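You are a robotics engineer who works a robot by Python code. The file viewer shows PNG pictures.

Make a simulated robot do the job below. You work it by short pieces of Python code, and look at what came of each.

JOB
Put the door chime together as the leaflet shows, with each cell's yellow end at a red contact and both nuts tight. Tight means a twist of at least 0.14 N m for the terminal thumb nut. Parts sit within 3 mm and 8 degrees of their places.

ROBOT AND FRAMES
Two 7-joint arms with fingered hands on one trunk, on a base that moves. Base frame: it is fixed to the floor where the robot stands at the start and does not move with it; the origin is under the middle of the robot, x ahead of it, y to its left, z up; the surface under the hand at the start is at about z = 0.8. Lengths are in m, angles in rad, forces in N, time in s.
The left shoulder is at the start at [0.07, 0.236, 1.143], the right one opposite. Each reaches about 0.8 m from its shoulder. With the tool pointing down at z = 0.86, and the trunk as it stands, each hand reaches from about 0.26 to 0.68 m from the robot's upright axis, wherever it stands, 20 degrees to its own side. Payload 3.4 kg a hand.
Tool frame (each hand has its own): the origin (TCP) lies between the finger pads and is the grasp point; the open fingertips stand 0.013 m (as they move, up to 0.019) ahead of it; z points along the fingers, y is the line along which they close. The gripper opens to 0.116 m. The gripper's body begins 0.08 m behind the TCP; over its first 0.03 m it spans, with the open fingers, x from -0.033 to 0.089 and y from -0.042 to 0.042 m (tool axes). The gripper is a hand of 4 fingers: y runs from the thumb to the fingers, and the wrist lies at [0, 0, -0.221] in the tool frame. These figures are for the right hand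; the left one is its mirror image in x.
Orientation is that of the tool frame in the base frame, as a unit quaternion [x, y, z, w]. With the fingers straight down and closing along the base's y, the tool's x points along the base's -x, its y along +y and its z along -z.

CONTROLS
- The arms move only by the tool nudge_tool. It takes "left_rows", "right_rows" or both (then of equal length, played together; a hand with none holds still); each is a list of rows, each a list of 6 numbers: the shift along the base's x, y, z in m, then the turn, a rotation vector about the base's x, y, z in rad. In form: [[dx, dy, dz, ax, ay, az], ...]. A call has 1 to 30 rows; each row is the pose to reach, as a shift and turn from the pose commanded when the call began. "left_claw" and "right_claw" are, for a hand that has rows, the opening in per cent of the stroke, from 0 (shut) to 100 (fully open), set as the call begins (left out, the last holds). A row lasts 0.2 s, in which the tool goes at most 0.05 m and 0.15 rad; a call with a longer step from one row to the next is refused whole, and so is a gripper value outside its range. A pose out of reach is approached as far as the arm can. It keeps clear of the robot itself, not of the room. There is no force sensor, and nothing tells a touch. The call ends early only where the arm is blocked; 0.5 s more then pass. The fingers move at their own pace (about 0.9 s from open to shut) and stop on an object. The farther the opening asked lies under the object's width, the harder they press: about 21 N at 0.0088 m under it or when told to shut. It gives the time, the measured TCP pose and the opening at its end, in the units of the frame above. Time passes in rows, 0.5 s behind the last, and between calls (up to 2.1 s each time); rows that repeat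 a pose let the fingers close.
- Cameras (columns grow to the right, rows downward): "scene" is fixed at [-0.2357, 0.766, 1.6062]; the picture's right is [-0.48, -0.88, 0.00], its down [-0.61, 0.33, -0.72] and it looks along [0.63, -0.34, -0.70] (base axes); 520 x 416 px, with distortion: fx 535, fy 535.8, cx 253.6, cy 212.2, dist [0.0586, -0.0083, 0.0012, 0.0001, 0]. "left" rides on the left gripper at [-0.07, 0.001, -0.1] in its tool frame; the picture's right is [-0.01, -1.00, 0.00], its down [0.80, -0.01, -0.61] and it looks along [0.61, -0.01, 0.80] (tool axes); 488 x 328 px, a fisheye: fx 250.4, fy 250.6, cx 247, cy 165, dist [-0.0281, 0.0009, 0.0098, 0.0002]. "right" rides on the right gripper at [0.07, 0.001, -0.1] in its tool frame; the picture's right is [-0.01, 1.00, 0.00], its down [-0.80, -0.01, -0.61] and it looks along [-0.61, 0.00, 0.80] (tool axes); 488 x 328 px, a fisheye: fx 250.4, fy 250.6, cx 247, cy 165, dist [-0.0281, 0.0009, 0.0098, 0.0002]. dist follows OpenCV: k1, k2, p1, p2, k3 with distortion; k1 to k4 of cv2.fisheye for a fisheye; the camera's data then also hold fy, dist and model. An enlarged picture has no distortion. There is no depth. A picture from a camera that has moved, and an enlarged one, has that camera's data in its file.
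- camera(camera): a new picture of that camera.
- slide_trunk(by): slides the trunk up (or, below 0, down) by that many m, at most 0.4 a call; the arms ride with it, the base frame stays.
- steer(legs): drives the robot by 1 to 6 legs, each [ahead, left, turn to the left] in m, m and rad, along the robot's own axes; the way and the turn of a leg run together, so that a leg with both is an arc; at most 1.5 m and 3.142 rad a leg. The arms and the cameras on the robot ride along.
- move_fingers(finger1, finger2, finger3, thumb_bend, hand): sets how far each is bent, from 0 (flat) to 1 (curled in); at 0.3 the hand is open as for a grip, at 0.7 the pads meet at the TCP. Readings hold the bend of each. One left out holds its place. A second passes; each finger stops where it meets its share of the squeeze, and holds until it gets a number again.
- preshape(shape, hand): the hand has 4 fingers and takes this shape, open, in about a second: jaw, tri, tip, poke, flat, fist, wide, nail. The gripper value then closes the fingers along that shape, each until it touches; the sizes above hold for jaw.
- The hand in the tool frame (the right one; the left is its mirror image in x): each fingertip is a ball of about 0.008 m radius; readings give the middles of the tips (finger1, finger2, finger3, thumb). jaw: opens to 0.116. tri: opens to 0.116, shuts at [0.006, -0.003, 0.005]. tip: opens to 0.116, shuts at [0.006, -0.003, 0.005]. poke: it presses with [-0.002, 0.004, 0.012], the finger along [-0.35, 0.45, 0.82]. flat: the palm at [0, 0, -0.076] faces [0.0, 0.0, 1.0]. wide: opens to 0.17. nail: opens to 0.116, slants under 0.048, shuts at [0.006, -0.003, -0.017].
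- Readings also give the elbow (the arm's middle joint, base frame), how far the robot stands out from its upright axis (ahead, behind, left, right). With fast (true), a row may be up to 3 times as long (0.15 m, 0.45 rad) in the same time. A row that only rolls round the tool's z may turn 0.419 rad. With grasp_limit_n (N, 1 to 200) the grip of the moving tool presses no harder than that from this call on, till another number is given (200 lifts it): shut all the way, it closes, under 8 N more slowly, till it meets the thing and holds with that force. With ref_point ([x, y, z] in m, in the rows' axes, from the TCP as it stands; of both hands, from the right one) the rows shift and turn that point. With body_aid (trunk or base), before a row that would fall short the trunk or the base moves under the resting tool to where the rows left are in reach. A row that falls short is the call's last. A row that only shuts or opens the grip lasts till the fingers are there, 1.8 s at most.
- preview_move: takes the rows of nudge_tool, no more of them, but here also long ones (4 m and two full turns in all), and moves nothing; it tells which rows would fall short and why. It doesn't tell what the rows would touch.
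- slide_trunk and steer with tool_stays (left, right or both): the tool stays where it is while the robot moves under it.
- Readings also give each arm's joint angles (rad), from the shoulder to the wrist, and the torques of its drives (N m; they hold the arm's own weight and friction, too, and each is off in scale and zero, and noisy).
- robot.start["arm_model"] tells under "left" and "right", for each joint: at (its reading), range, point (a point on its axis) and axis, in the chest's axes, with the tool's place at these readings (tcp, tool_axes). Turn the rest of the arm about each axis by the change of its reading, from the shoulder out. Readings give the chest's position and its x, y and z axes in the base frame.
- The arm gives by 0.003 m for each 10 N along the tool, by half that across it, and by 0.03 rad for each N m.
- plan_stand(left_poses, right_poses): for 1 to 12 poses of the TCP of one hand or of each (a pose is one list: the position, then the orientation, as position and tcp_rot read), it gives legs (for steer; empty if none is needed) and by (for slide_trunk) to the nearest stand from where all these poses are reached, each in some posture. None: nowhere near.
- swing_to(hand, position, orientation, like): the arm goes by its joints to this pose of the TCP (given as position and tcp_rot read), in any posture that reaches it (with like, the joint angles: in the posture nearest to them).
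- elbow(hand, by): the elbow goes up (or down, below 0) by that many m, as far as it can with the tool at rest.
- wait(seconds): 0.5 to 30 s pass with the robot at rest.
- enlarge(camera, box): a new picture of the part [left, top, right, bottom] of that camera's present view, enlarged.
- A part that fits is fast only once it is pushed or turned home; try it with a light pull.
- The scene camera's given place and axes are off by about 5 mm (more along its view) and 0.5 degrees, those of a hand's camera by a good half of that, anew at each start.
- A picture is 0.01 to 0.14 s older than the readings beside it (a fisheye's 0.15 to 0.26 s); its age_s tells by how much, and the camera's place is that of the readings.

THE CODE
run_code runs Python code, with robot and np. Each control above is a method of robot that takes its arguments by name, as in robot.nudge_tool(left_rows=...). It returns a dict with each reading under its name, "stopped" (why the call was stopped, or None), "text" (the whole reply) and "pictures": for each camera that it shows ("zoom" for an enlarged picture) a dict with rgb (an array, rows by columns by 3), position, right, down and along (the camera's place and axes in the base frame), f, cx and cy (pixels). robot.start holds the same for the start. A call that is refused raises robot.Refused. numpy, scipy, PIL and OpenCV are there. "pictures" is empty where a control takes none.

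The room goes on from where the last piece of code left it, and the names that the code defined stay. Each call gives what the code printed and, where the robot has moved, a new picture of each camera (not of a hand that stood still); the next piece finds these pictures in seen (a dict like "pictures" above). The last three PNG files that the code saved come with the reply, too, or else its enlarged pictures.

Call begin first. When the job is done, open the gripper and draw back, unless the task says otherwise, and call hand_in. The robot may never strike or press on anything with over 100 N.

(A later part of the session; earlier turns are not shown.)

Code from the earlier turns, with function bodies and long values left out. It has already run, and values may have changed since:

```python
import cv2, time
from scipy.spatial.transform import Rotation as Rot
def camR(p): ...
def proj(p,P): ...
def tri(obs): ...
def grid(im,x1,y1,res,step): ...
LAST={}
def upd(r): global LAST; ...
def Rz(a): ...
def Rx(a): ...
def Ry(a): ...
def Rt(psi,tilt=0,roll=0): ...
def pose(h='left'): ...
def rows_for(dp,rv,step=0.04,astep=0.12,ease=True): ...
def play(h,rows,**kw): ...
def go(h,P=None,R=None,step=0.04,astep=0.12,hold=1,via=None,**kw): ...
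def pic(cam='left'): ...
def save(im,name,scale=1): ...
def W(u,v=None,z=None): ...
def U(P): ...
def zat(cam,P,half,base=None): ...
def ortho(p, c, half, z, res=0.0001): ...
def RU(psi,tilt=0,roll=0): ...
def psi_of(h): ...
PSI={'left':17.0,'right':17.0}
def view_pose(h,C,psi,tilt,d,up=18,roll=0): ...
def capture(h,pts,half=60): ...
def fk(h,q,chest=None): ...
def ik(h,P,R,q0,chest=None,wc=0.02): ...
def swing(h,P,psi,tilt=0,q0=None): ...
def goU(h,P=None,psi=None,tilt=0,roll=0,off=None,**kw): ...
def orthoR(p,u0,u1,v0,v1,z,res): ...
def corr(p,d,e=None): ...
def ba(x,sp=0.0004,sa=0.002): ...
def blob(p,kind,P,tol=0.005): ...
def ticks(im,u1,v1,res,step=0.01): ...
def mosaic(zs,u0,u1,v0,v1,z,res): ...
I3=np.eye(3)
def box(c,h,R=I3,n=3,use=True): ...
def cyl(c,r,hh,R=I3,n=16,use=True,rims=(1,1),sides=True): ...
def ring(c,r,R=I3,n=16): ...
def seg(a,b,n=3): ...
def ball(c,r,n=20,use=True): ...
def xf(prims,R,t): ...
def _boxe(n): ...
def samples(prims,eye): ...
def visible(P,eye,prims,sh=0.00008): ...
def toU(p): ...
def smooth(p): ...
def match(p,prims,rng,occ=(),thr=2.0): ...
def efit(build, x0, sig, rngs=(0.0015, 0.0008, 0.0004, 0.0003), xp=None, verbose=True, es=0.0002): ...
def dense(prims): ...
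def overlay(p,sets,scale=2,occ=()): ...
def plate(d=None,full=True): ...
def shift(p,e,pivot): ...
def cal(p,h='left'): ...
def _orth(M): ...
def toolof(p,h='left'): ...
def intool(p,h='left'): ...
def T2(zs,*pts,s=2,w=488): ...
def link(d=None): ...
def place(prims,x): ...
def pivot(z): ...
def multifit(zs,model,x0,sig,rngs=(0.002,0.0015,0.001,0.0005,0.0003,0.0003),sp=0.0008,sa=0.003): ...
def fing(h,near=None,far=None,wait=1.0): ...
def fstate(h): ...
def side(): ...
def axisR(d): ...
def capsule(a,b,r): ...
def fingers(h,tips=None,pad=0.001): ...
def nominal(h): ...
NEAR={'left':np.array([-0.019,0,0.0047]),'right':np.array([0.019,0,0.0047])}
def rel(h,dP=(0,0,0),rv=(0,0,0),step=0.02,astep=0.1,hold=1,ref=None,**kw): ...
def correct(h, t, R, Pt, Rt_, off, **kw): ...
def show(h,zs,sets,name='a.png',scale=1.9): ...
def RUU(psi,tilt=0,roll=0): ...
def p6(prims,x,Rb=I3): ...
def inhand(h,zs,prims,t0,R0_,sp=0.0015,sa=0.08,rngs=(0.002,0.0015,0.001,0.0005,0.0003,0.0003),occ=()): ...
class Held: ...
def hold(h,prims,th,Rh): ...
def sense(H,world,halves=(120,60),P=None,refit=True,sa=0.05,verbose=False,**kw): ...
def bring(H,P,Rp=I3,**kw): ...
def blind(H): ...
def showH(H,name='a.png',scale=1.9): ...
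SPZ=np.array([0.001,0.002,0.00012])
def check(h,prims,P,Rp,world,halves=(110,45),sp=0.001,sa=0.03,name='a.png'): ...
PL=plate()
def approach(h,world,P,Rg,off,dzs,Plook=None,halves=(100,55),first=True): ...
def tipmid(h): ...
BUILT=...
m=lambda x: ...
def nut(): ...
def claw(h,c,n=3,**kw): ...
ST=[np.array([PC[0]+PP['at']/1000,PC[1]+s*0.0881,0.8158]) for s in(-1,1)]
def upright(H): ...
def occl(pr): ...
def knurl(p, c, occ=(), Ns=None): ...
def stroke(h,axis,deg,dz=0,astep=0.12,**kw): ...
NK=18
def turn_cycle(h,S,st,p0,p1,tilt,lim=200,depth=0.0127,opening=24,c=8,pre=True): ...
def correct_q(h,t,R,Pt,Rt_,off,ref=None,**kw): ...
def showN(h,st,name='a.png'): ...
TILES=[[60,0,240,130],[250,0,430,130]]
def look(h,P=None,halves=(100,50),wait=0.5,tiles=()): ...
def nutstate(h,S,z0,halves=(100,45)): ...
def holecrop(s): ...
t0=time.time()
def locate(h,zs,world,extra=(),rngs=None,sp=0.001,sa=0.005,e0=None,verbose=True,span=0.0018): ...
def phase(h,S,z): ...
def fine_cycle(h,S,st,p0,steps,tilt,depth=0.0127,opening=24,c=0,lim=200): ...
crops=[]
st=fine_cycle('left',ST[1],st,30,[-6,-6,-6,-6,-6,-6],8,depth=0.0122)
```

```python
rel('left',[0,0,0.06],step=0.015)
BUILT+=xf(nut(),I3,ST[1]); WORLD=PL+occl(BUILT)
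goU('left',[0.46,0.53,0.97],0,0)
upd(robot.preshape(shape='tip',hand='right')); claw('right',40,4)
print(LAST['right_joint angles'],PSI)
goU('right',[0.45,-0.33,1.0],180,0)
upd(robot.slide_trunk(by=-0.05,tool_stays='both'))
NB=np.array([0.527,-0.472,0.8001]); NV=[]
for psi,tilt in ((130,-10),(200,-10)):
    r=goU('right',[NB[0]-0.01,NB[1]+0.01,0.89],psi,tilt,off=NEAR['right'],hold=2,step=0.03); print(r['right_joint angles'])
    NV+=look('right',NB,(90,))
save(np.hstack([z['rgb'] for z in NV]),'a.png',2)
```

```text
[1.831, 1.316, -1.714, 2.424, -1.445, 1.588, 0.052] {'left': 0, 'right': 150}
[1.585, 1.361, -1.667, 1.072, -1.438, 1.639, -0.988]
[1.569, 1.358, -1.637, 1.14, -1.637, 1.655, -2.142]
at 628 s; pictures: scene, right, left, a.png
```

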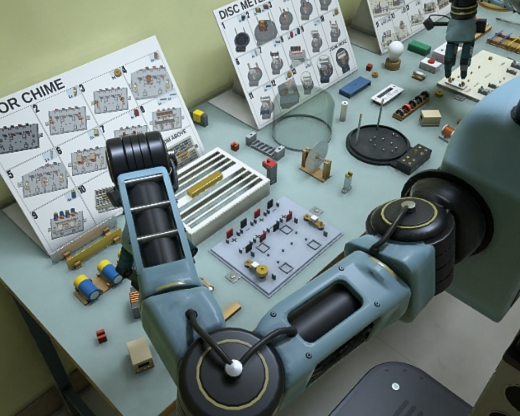

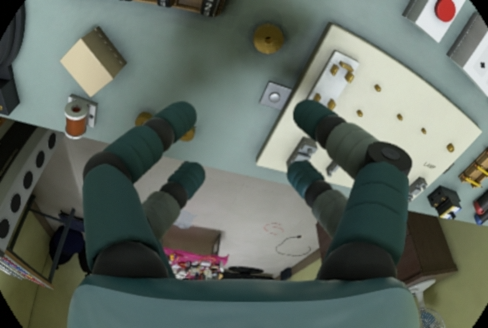

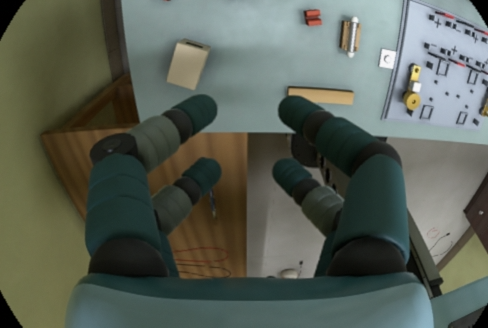

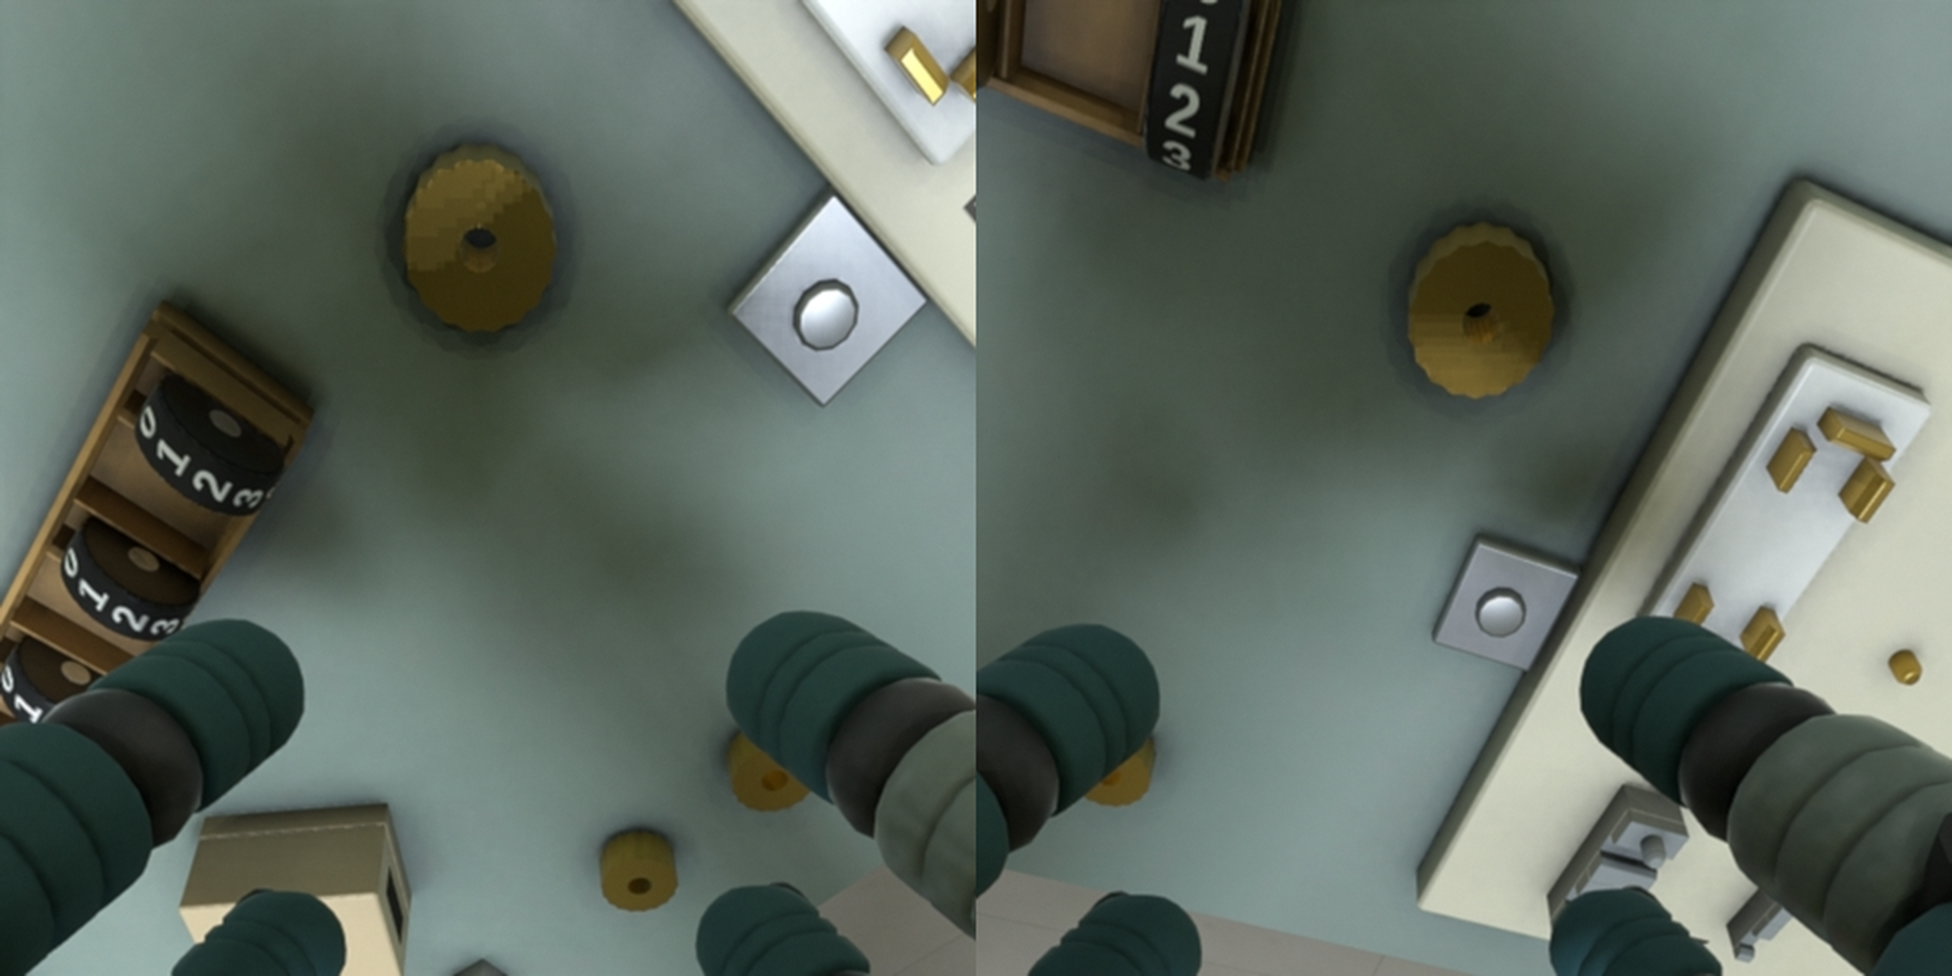

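```python
X=T2(NV,(480,249),(1481,323))
xx,sd,zz=multifit(NV,lambda x:xf(nut(),I3,np.array([x[0],x[1],0.8001])),[X[0],X[1]],[0.003,0.003]); print(xx)
NB=np.array([xx[0],xx[1],0.8001])
claw('right',27,4)
goU('right',[NB[0],NB[1],0.84],180,-8,off=NEAR['right'],step=0.02)
world=xf(nut(),I3,NB); Rg=RUU(180,-8)
zs,t,R=approach('right',world,[NB[0]+0.0005,NB[1],0.8097],Rg,NEAR['right'],[0.008,0.002,0,None],halves=(90,50)); fstate('right'); print(U(pose('right')[0])-t)
show('right',zs,[(world,(255,0,0))])
```

```text
[ 532.8 -475.   813.9] [[0.2, 0.4], [0.3, -0.4]]
efit n 230 med mm 0.153
[ 0.532  -0.4747]
  cam shift mm [-0.2  0.7 -0.3] deg [0.08 0.06 0.02] sd [0.23 0.23 0.31] score/pt 7.02 n 230
  move mm [  0.13  -1.48 -22.41] deg [-0.16 -0.1  -0.06]
  move mm [ 1.78  1.39 -4.34] deg [ 0.22  0.22 -0.09]
  move mm [-0.59 -0.73 -3.18] deg [-0.2  -0.32 -0.09]
AT [0.36 0.2  0.62] [-0.1  0.  -0.3]
w 0.0299 [0.59, 0.59, 0.59, 0.6] [[19.0, 23.7, 5.2], [-19.1, 24.2, 4.6], [-19.3, -22.7, 4.9], [19.2, -24.2, 5.0]]
[-0.0009 -0.0009  0.0002]
at 635 s; pictures: scene, right, a.png
```

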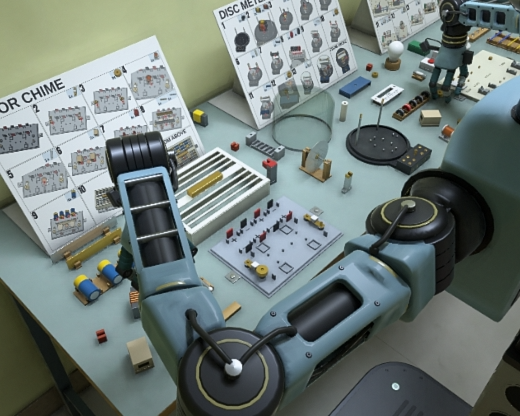

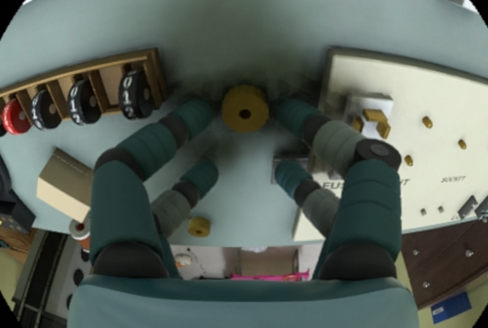

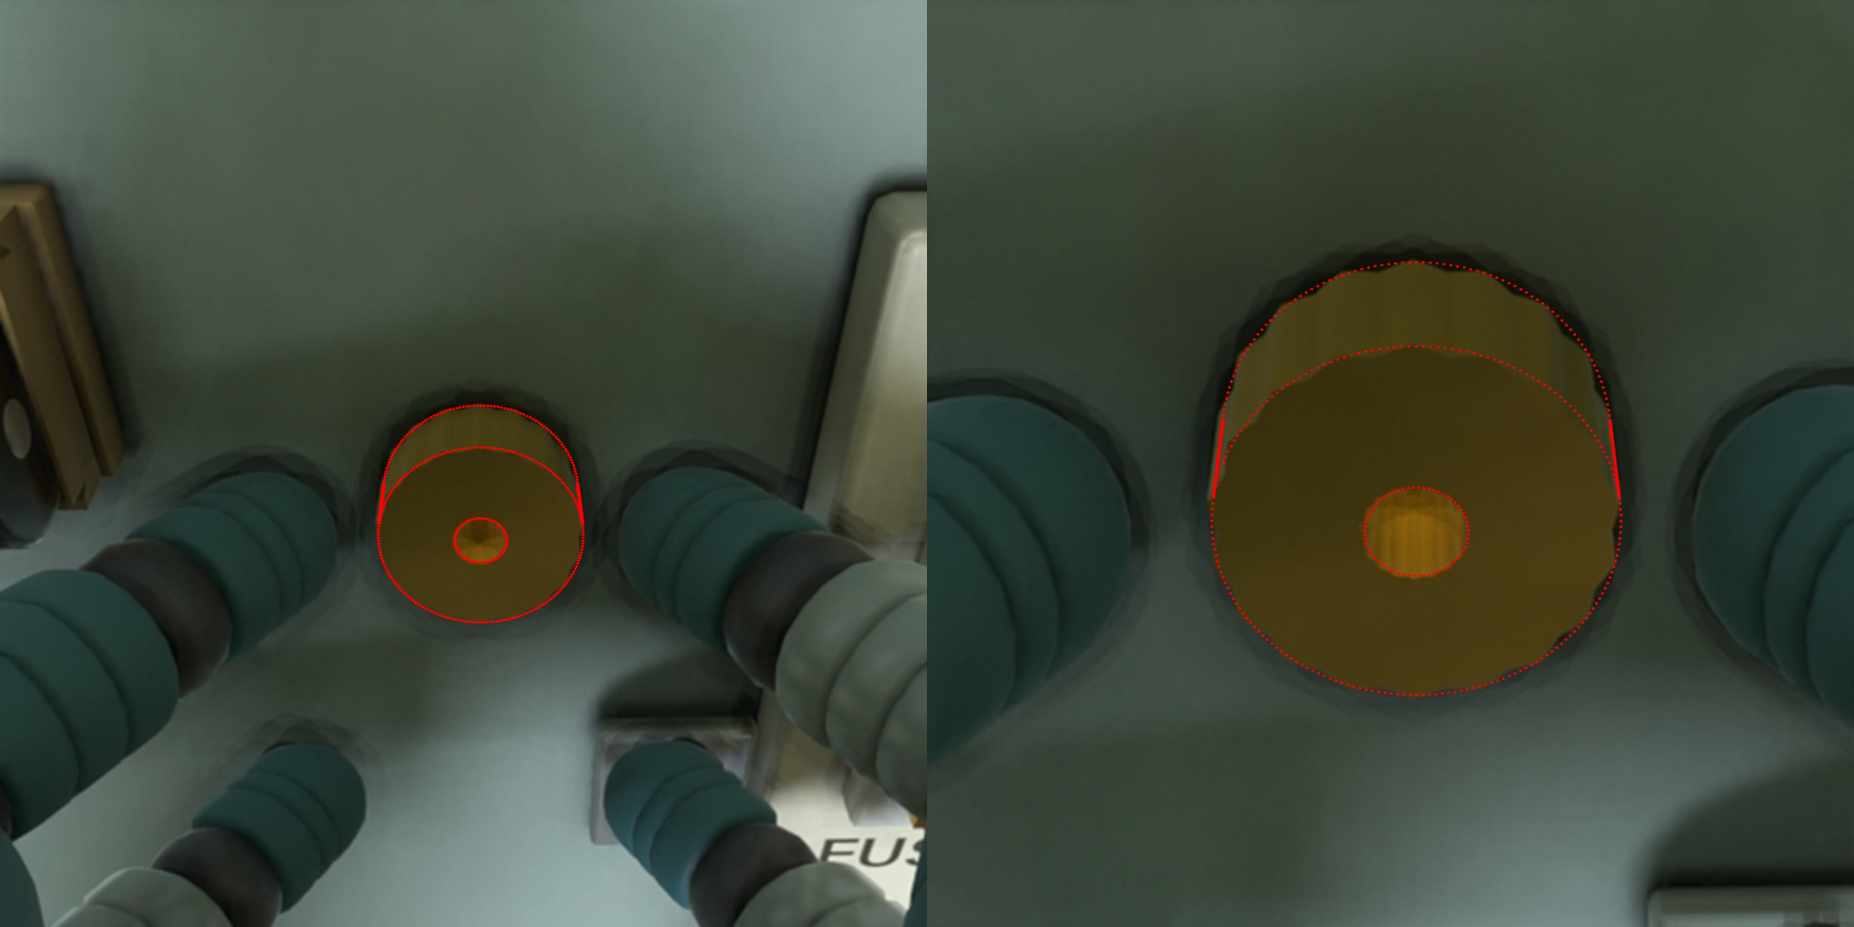

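```python
rel('right',[0,0,-0.001]); zs,t,R=approach('right',world,[NB[0]+0.0005,NB[1],0.8097],Rg,NEAR['right'],[None],halves=(90,50))
def grab(h,prims,P,Rp,t,R,c,lim,lift=0.02,sp=None,sa=0.1,halves=(100,50),n=6,name='a.png'):
    th=R.T@(np.array(P)-t); Rh=R.T@Rp; print('expect',th*1000)
    if c is not None: claw(h,c,n,grasp_limit_n=lim); fstate(h)
    rel(h,[0,0,lift],step=0.005); fstate(h)
    zs=look(h,halves=halves); th[1]+=tipmid(h)[1]*0.6-th[1]*0.7
    th,Rh=inhand(h,zs,prims,th,Rh,sp=SPZ*[2,1,3] if sp is None else sp,sa=sa)
    t,R=toolof(zs[0],h); show(h,zs,[(xf(xf(prims,Rh,th),R,t),(255,0,0))],name)
    print('rpy',Rot.from_matrix(R@Rh).as_euler('xyz',degrees=True)); return hold(h,prims,th,Rh)
H=grab('right',nut(),NB,I3,t,R,10,10)
```

```text
cam shift mm [-0.  -0.3 -0.8] deg [-0.02  0.07 -0.01] sd [0.16 0.13 0.25] score/pt 6.50 n 230
AT [-0.28 -0.49 -0.97] [-0.1  0.  -0.5]
expect [19.9822 -0.5029 13.2712]
w 0.0153 [0.64, 0.71, 0.71, 0.64] [[18.5, 18.1, 4.1], [-18.1, 7.6, 1.3], [-18.1, -7.7, 2.1], [18.8, -16.0, 4.5]]
w 0.0153 [0.64, 0.7, 0.7, 0.65] [[18.5, 18.1, 4.1], [-19.1, 9.2, 2.1], [-19.2, -8.6, 2.0], [19.0, -16.2, 5.1]]
efit n 151 med mm 0.127
  in hand mm [19.67  0.7  13.56] turned deg [-0.8  1.8  0.2] sd [0.16 0.09 0.27] [1.07 0.51 5.66]
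rpy [-0.7641 -1.9219 -0.0127]
at 639 s; pictures: scene, right, a.png
```

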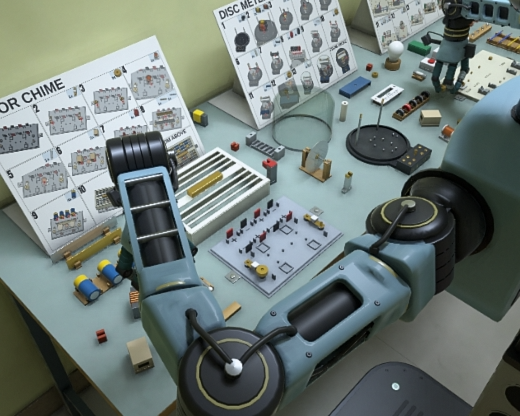

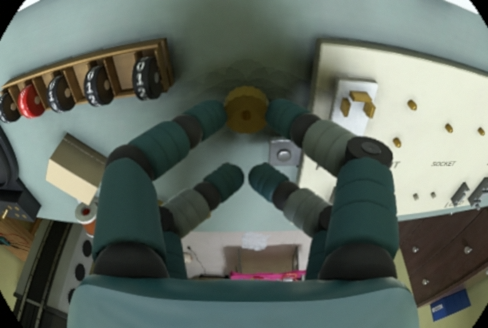

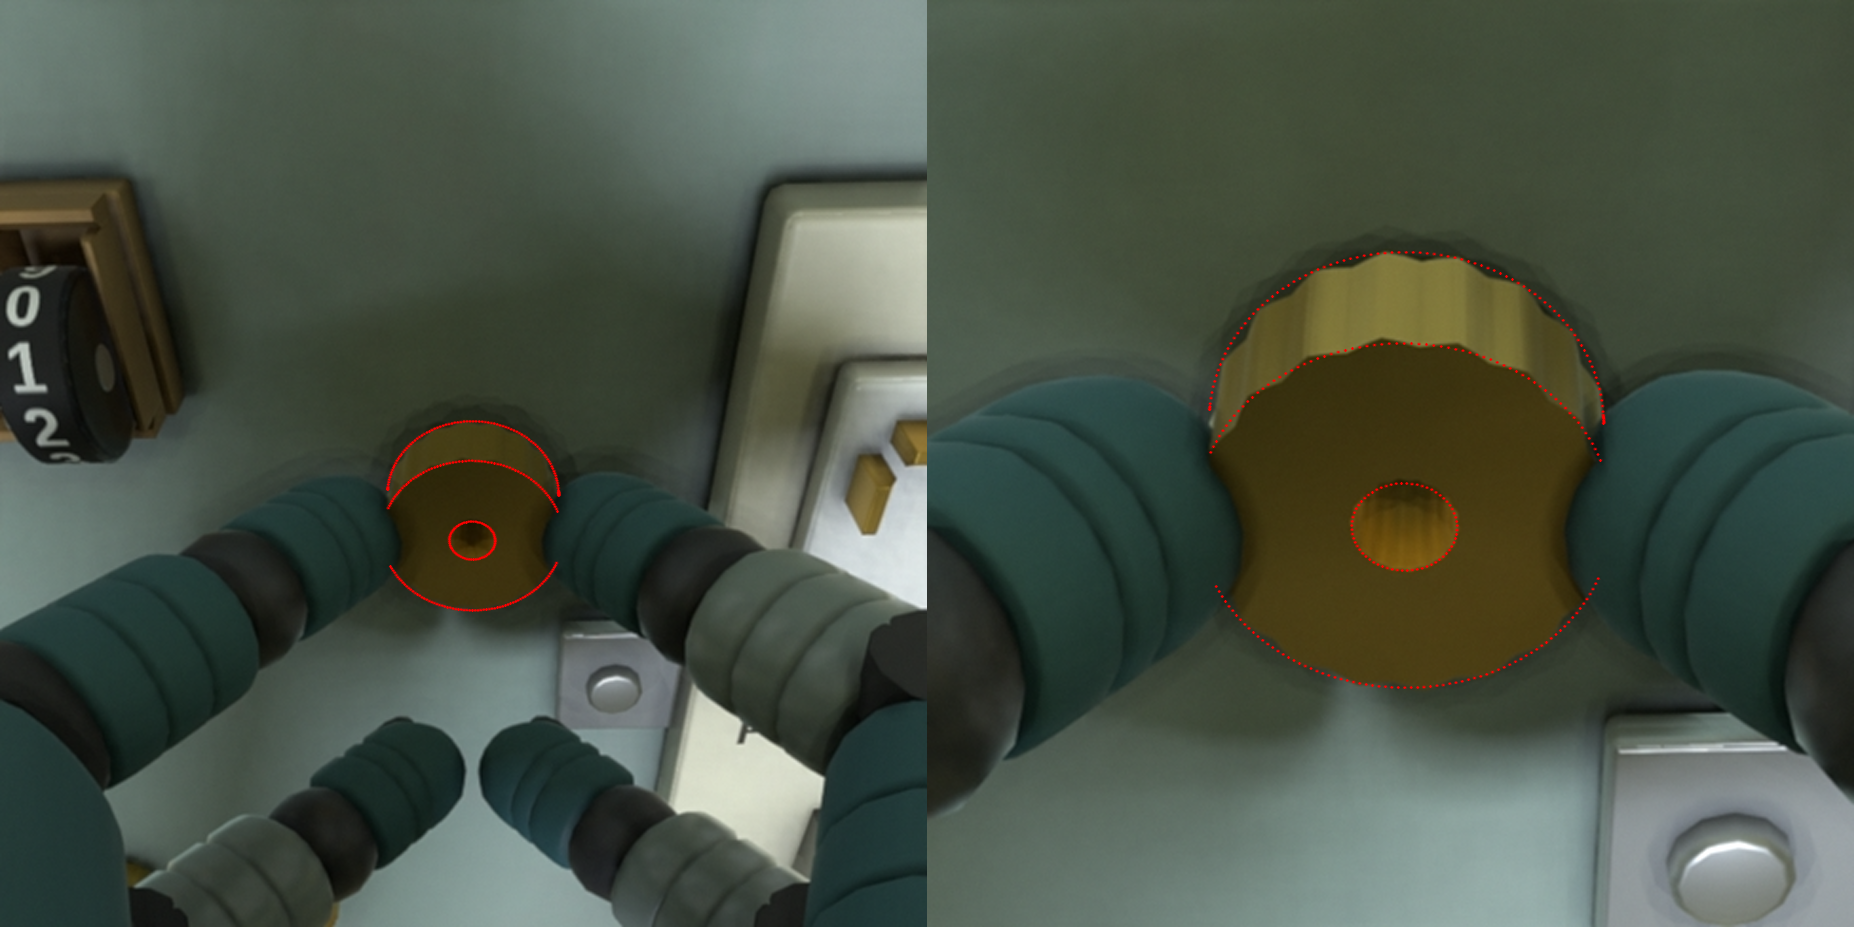

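```python
def sense(H,world,halves=(100,55),P=None,refit=True,sa=0.05,verbose=False,tiles=TILES,**kw):
    h=H.h; zs=look(h,P,halves,tiles=tiles)
    if refit: H.th,H.Rh=inhand(h,zs[len(tiles):],H.prims,H.th,H.Rh,sa=sa,**kw)
    zs,t,R=locate(h,zs,world,extra=xf(H.prims,H.Rh,H.th),verbose=verbose,sa=0.007)
    H.zs,H.t,H.R=zs[len(tiles):],t,R; H.all=zs; H.P=t+R@H.th; H.Rp=R@H.Rh; H.world=world
    print('PART at',(H.P*1000).round(2),'rpy',Rot.from_matrix(H.Rp).as_euler('xyz',degrees=True).round(1))
rel('right',[-0.02,0.02,0.10],step=0.025)
upd(robot.slide_trunk(by=0.06))
blind(H); bring(H,[0.47,-0.2,0.95],step=0.035); blind(H); bring(H,[0.46,0.14,0.93],step=0.035); print(LAST['right_joint angles'])
blind(H); bring(H,ST[0]+[0,0,0.022],Rz(27),step=0.02); PSI['right']=207
sense(H,WORLD,sp=SPZ,sa=0.02,verbose=True); bring(H,ST[0]+[0,0,0.015],upright(H)); sense(H,WORLD,refit=False); bring(H,ST[0]+[0,0,0.0115],upright(H)); sense(H,WORLD,refit=False,verbose=True)
print(ST[0]); showH(H)
```

```text
move mm [-43.72 255.54 -28.33] deg [ 0.76  1.79 -0.18]
  move mm [ -9.25 339.63 -21.66] deg [0.31 0.23 0.06]
[1.58, 0.342, -1.669, 1.841, -1.417, 1.475, -0.08]
  move mm [-20.77  11.35 -92.87] deg [-0.07 -0.07 27.09]
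efit n 138 med mm 0.135
  in hand mm [20.37  0.57 13.57] turned deg [-0.4  0.   0.1] sd [0.11 0.09 0.12] [0.54 0.46 1.13]
  cam shift mm [ 2.1  0.5 -0.1] deg [-0.04  0.05  0.15] sd [0.11 0.07 0.14] score/pt 6.10 n 356
PART at [439.38 152.46 835.98] rpy [-0.1  0.  27.2]
  move mm [ 0.36 -2.96 -5.18] deg [ 0.09 -0.    0.  ]
PART at [438.98 150.11 830.25] rpy [-0.  -0.  27.1]
  move mm [ 0.76 -0.61 -2.95] deg [ 0.02  0.02 -0.  ]
  cam shift mm [0.2 0.7 1. ] deg [-0.08  0.33  0.15] sd [0.07 0.06 0.12] score/pt 6.13 n 310
PART at [440.82 149.14 828.68] rpy [-0.1  0.2 27.3]
[0.4397 0.1495 0.8158]
at 654 s; pictures: scene, right, left, a.png
```

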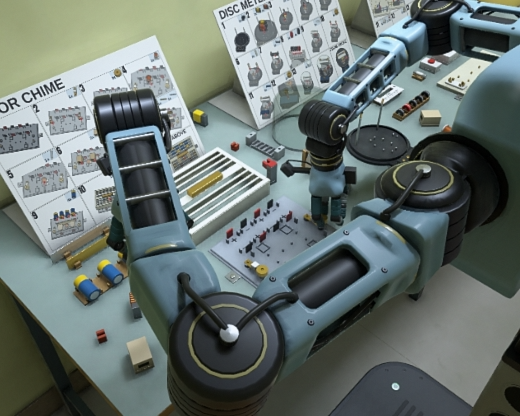

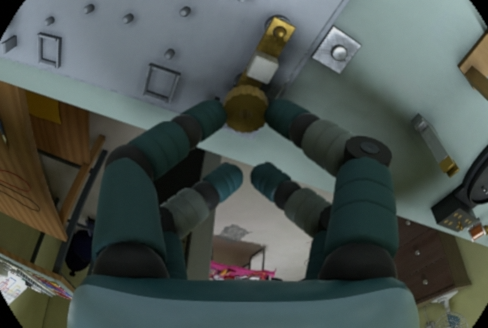

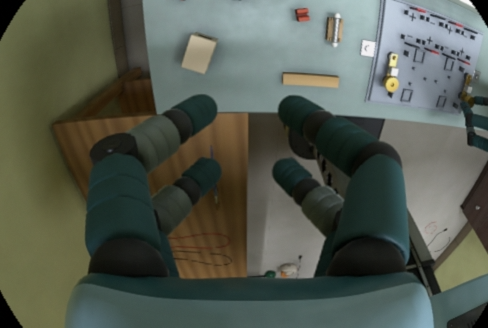

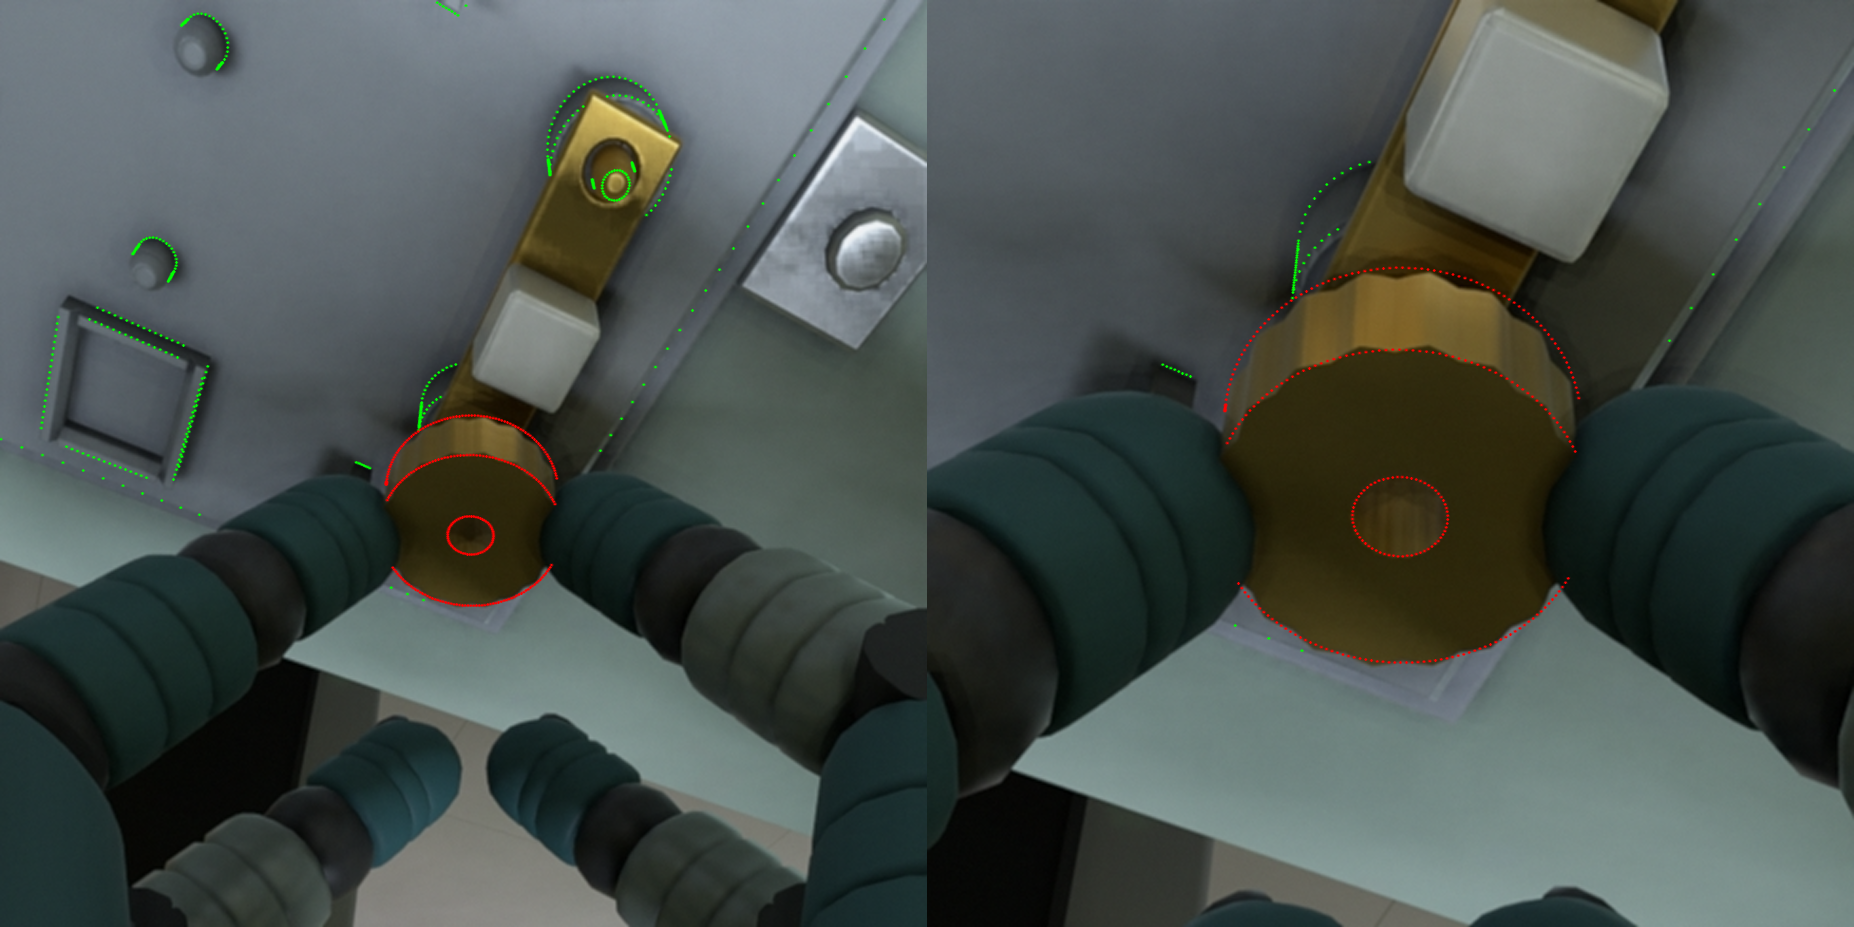

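```python
def inhand(h,zs,prims,t0,R0_,sp=0.0015,sa=0.08,rngs=(0.002,0.0015,0.001,0.0005,0.0003,0.0003),occ=(),piv=None):
    zt=[intool(z,h) for z in zs]; F=fingers(h,pad=0)+list(occ); t0=np.array(t0)
    piv=np.array([NEAR[h][0],t0[1],0.0055]) if piv is None else piv
    def ps(x):
        Rr=Rot.from_rotvec(x[3:]).as_matrix(); return Rr@R0_,piv+x[:3]+Rr@(t0-piv)
    x,sd=efit(lambda x:[(z,xf(prims,*ps(x)),F) for z in zt],np.zeros(6),np.r_[np.ones(3)*sp,np.ones(3)*sa],rngs,verbose=False)
    Rh,th=ps(x)
    print('  in hand mm',(th*1000).round(2),'slid',(x[:3]*1000).round(2),'turned deg',np.degrees(x[3:]).round(1),'sd',np.degrees(sd[3:]).round(1))
    return th,Rh
sense(H,WORLD,sp=SPZ*[1,1,2],sa=0.1); showH(H,'a.png')
bring(H,ST[0]+[0,0,0.0108],upright(H),step=0.002); sense(H,WORLD,sp=SPZ,sa=0.05); showH(H,'b.png')
```

```text
in hand mm [20.16  0.73 13.62] slid [-0.11 -0.04  0.04] turned deg [-1.3 -0.7  0.2] sd [1.1 0.5 5.6]
PART at [440.7  148.89 828.67] rpy [-1.5  0.9 27.3]
  move mm [-0.95  0.61 -2.07] deg [ 1.72 -0.15  0.  ]
  in hand mm [20.91  0.65 13.51] slid [ 0.03 -0.01  0.02] turned deg [ 0.4  5.1 -0.3] sd [0.8 0.5 2.8]
PART at [439.67 149.53 824.69] rpy [ 0.4 -4.9 27. ]
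at 655 s; pictures: scene, right, a.png, b.png
```

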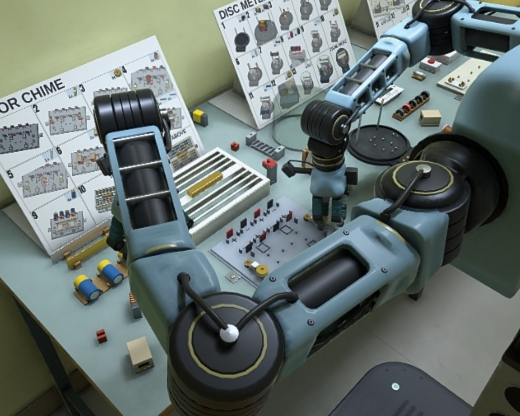

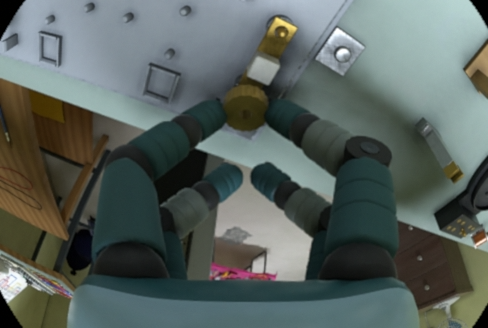

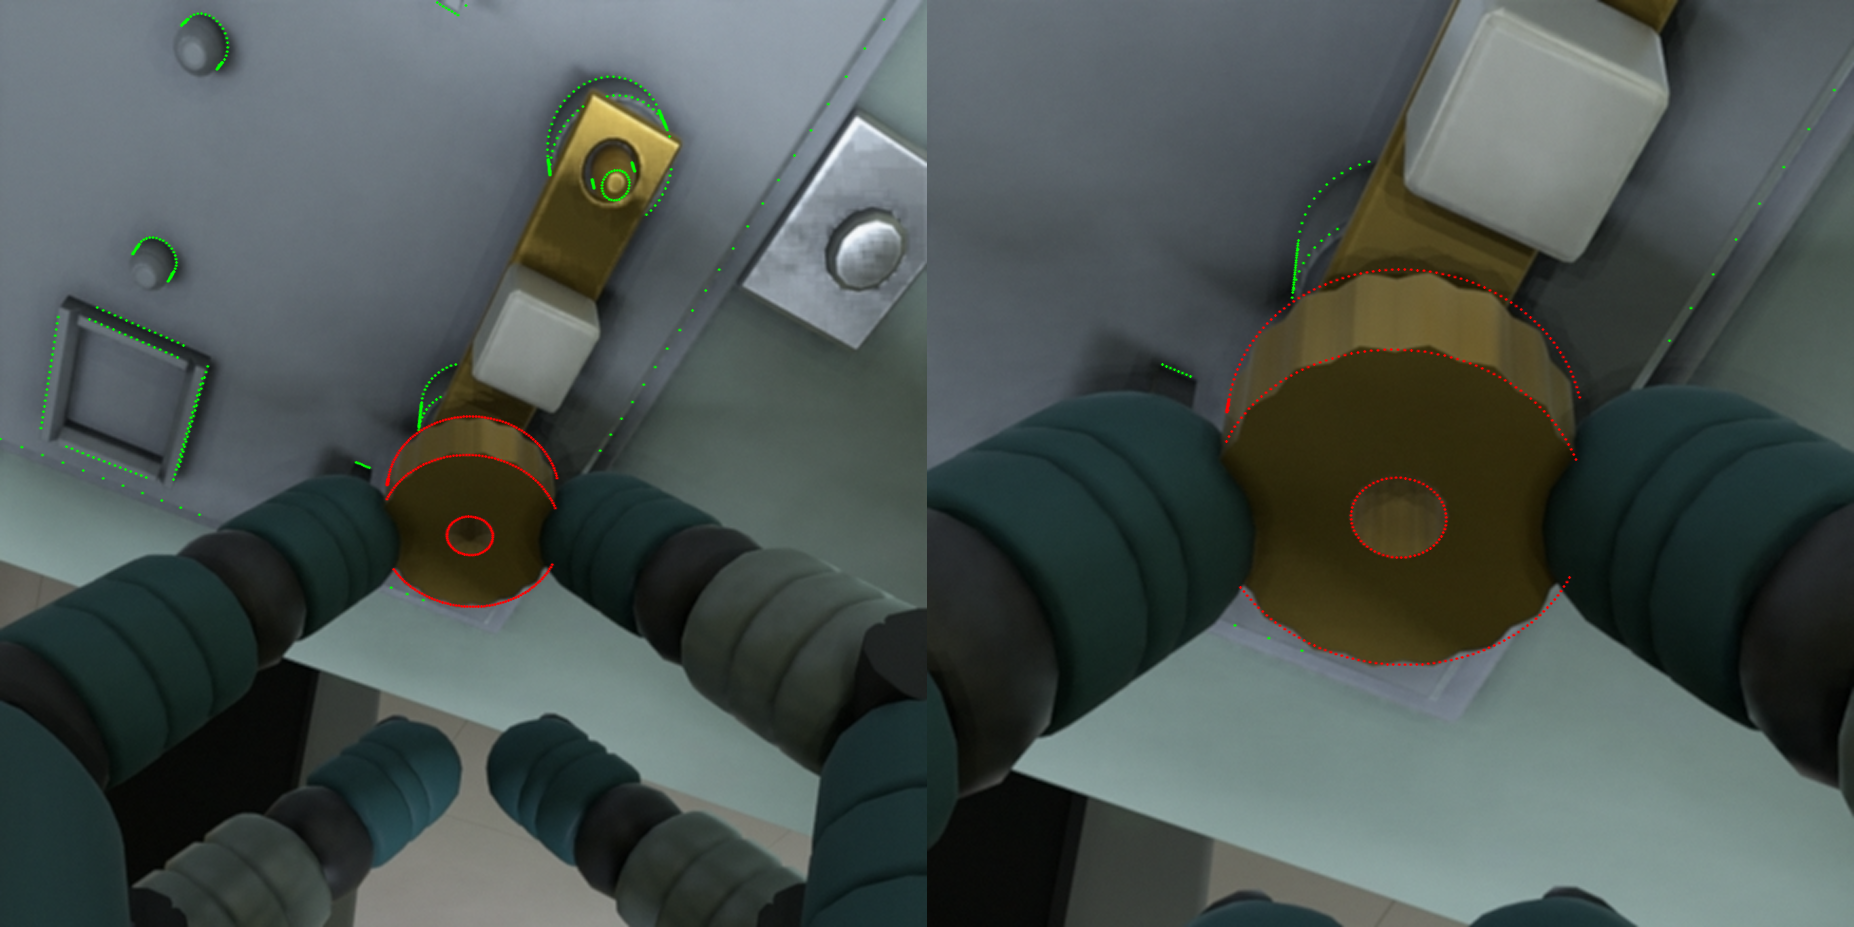

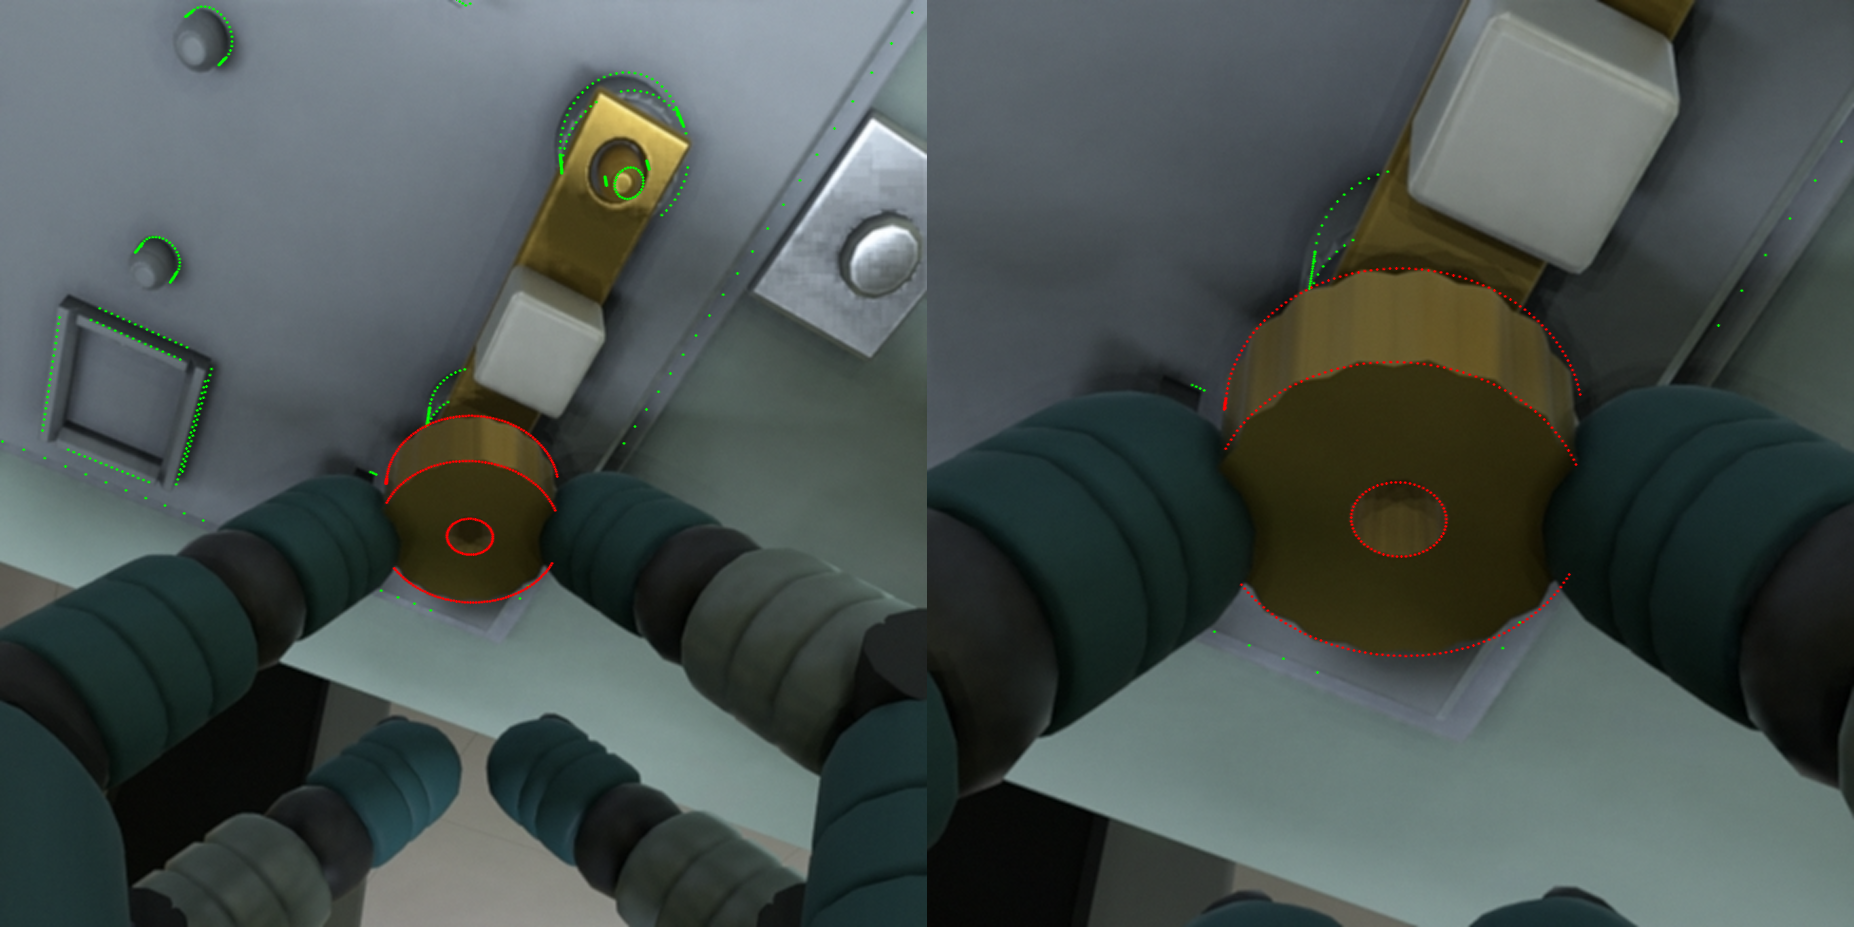

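```python
def topctr(H): return H.P+H.Rp@np.array([0,0,0.008])
for z in (0.0068,0.005,0.003,0.0018):
    c=topctr(H); d=np.r_[ST[0][:2]-c[:2],ST[0][2]+z-H.P[2]]; print('d',d*1000); rel('right',d,step=0.002)
    sense(H,WORLD,sp=np.array([0.0005,0.001,0.0006]),sa=0.05); print(LAST['right_joint torques'])
    if H.P[2]>ST[0][2]+z+0.0015: break
showH(H)
```

```text
d [ 0.6569  0.3223 -2.0902]
  in hand mm [20.25  0.28 13.79] slid [-0.09 -0.11  0.17] turned deg [ 1.8 -4.1 -0.3] sd [0.8 0.6 2.8]
PART at [440.68 150.08 824.81] rpy [ 2.1 -1.1 27.4]
[8.75, 0.65, 6.4, 0.99, -0.11, 0.0, -0.06]
at 657 s; pictures: scene, a.png
```

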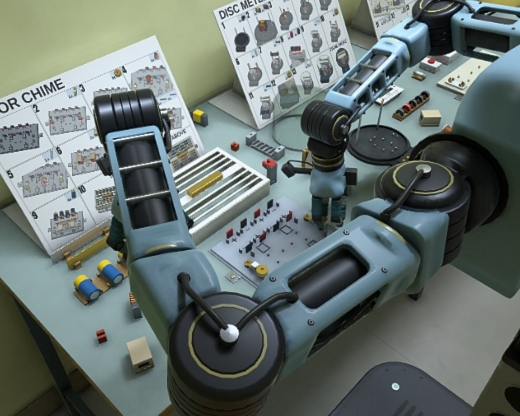

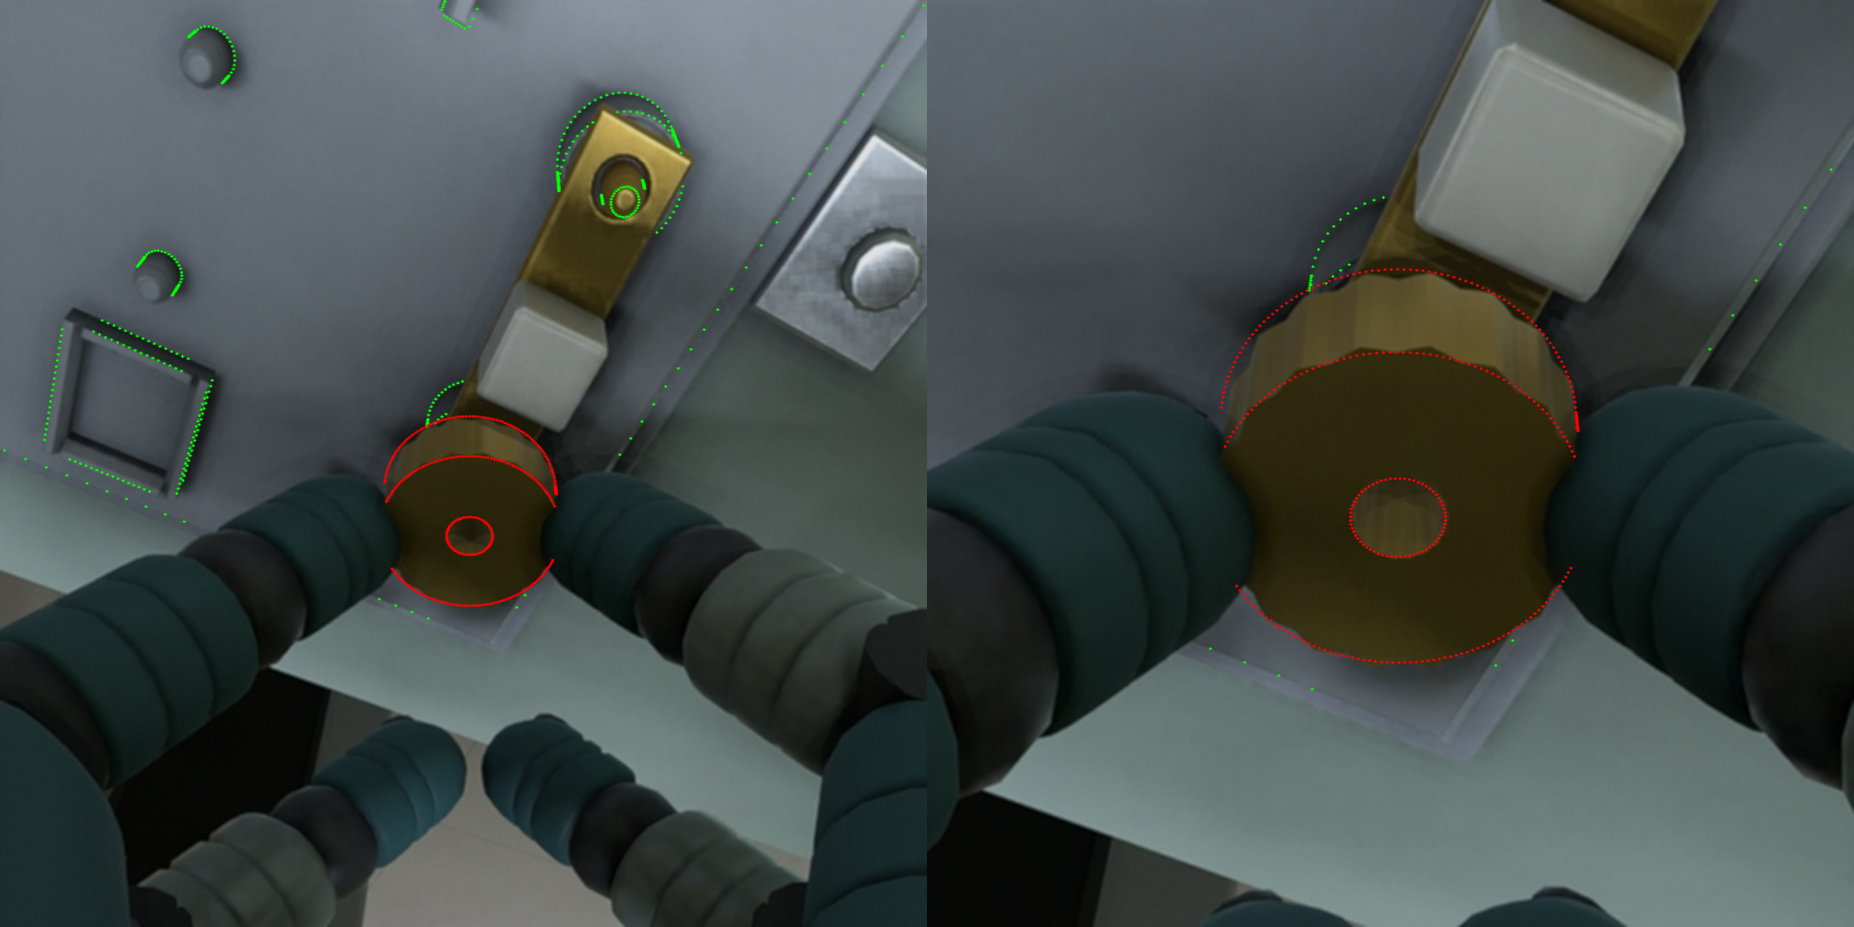

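```python
for i in range(3):
    rel('right',[0,0,-0.002],step=0.002)
    s_=nutstate('right',ST[0],0.822-0.0015*i); print('z',(s_['z']-ST[0][2])*1000,'in tool',s_['R'].T@(np.r_[ST[0][:2],s_['z']]-s_['t'])*1000,LAST['right_joint torques'])
    if (s_['R'].T@(np.r_[ST[0][:2],s_['z']]-s_['t']))[2]<0.0135 and s_['z']<0.8205: break
show('right',s_['zs'][2:],[(PL,(0,255,0)),(xf(nut(),I3,s_['P']),(255,0,0))])
```

```text
z 5.755874399064775 in tool [19.5506 -0.2055 15.3656] [8.91, 0.75, 6.55, 1.18, -0.11, 0.08, -0.03]
z 4.370645423715458 in tool [19.3071  0.1468 15.3086] [9.02, 0.99, 6.47, 0.61, -0.26, 0.16, -0.02]
z 3.4944455582680556 in tool [19.1368 -0.3383 14.3797] [8.99, 1.66, 5.4, 0.95, -0.4, 0.23, 0.02]
at 662 s; pictures: scene, right, a.png
```

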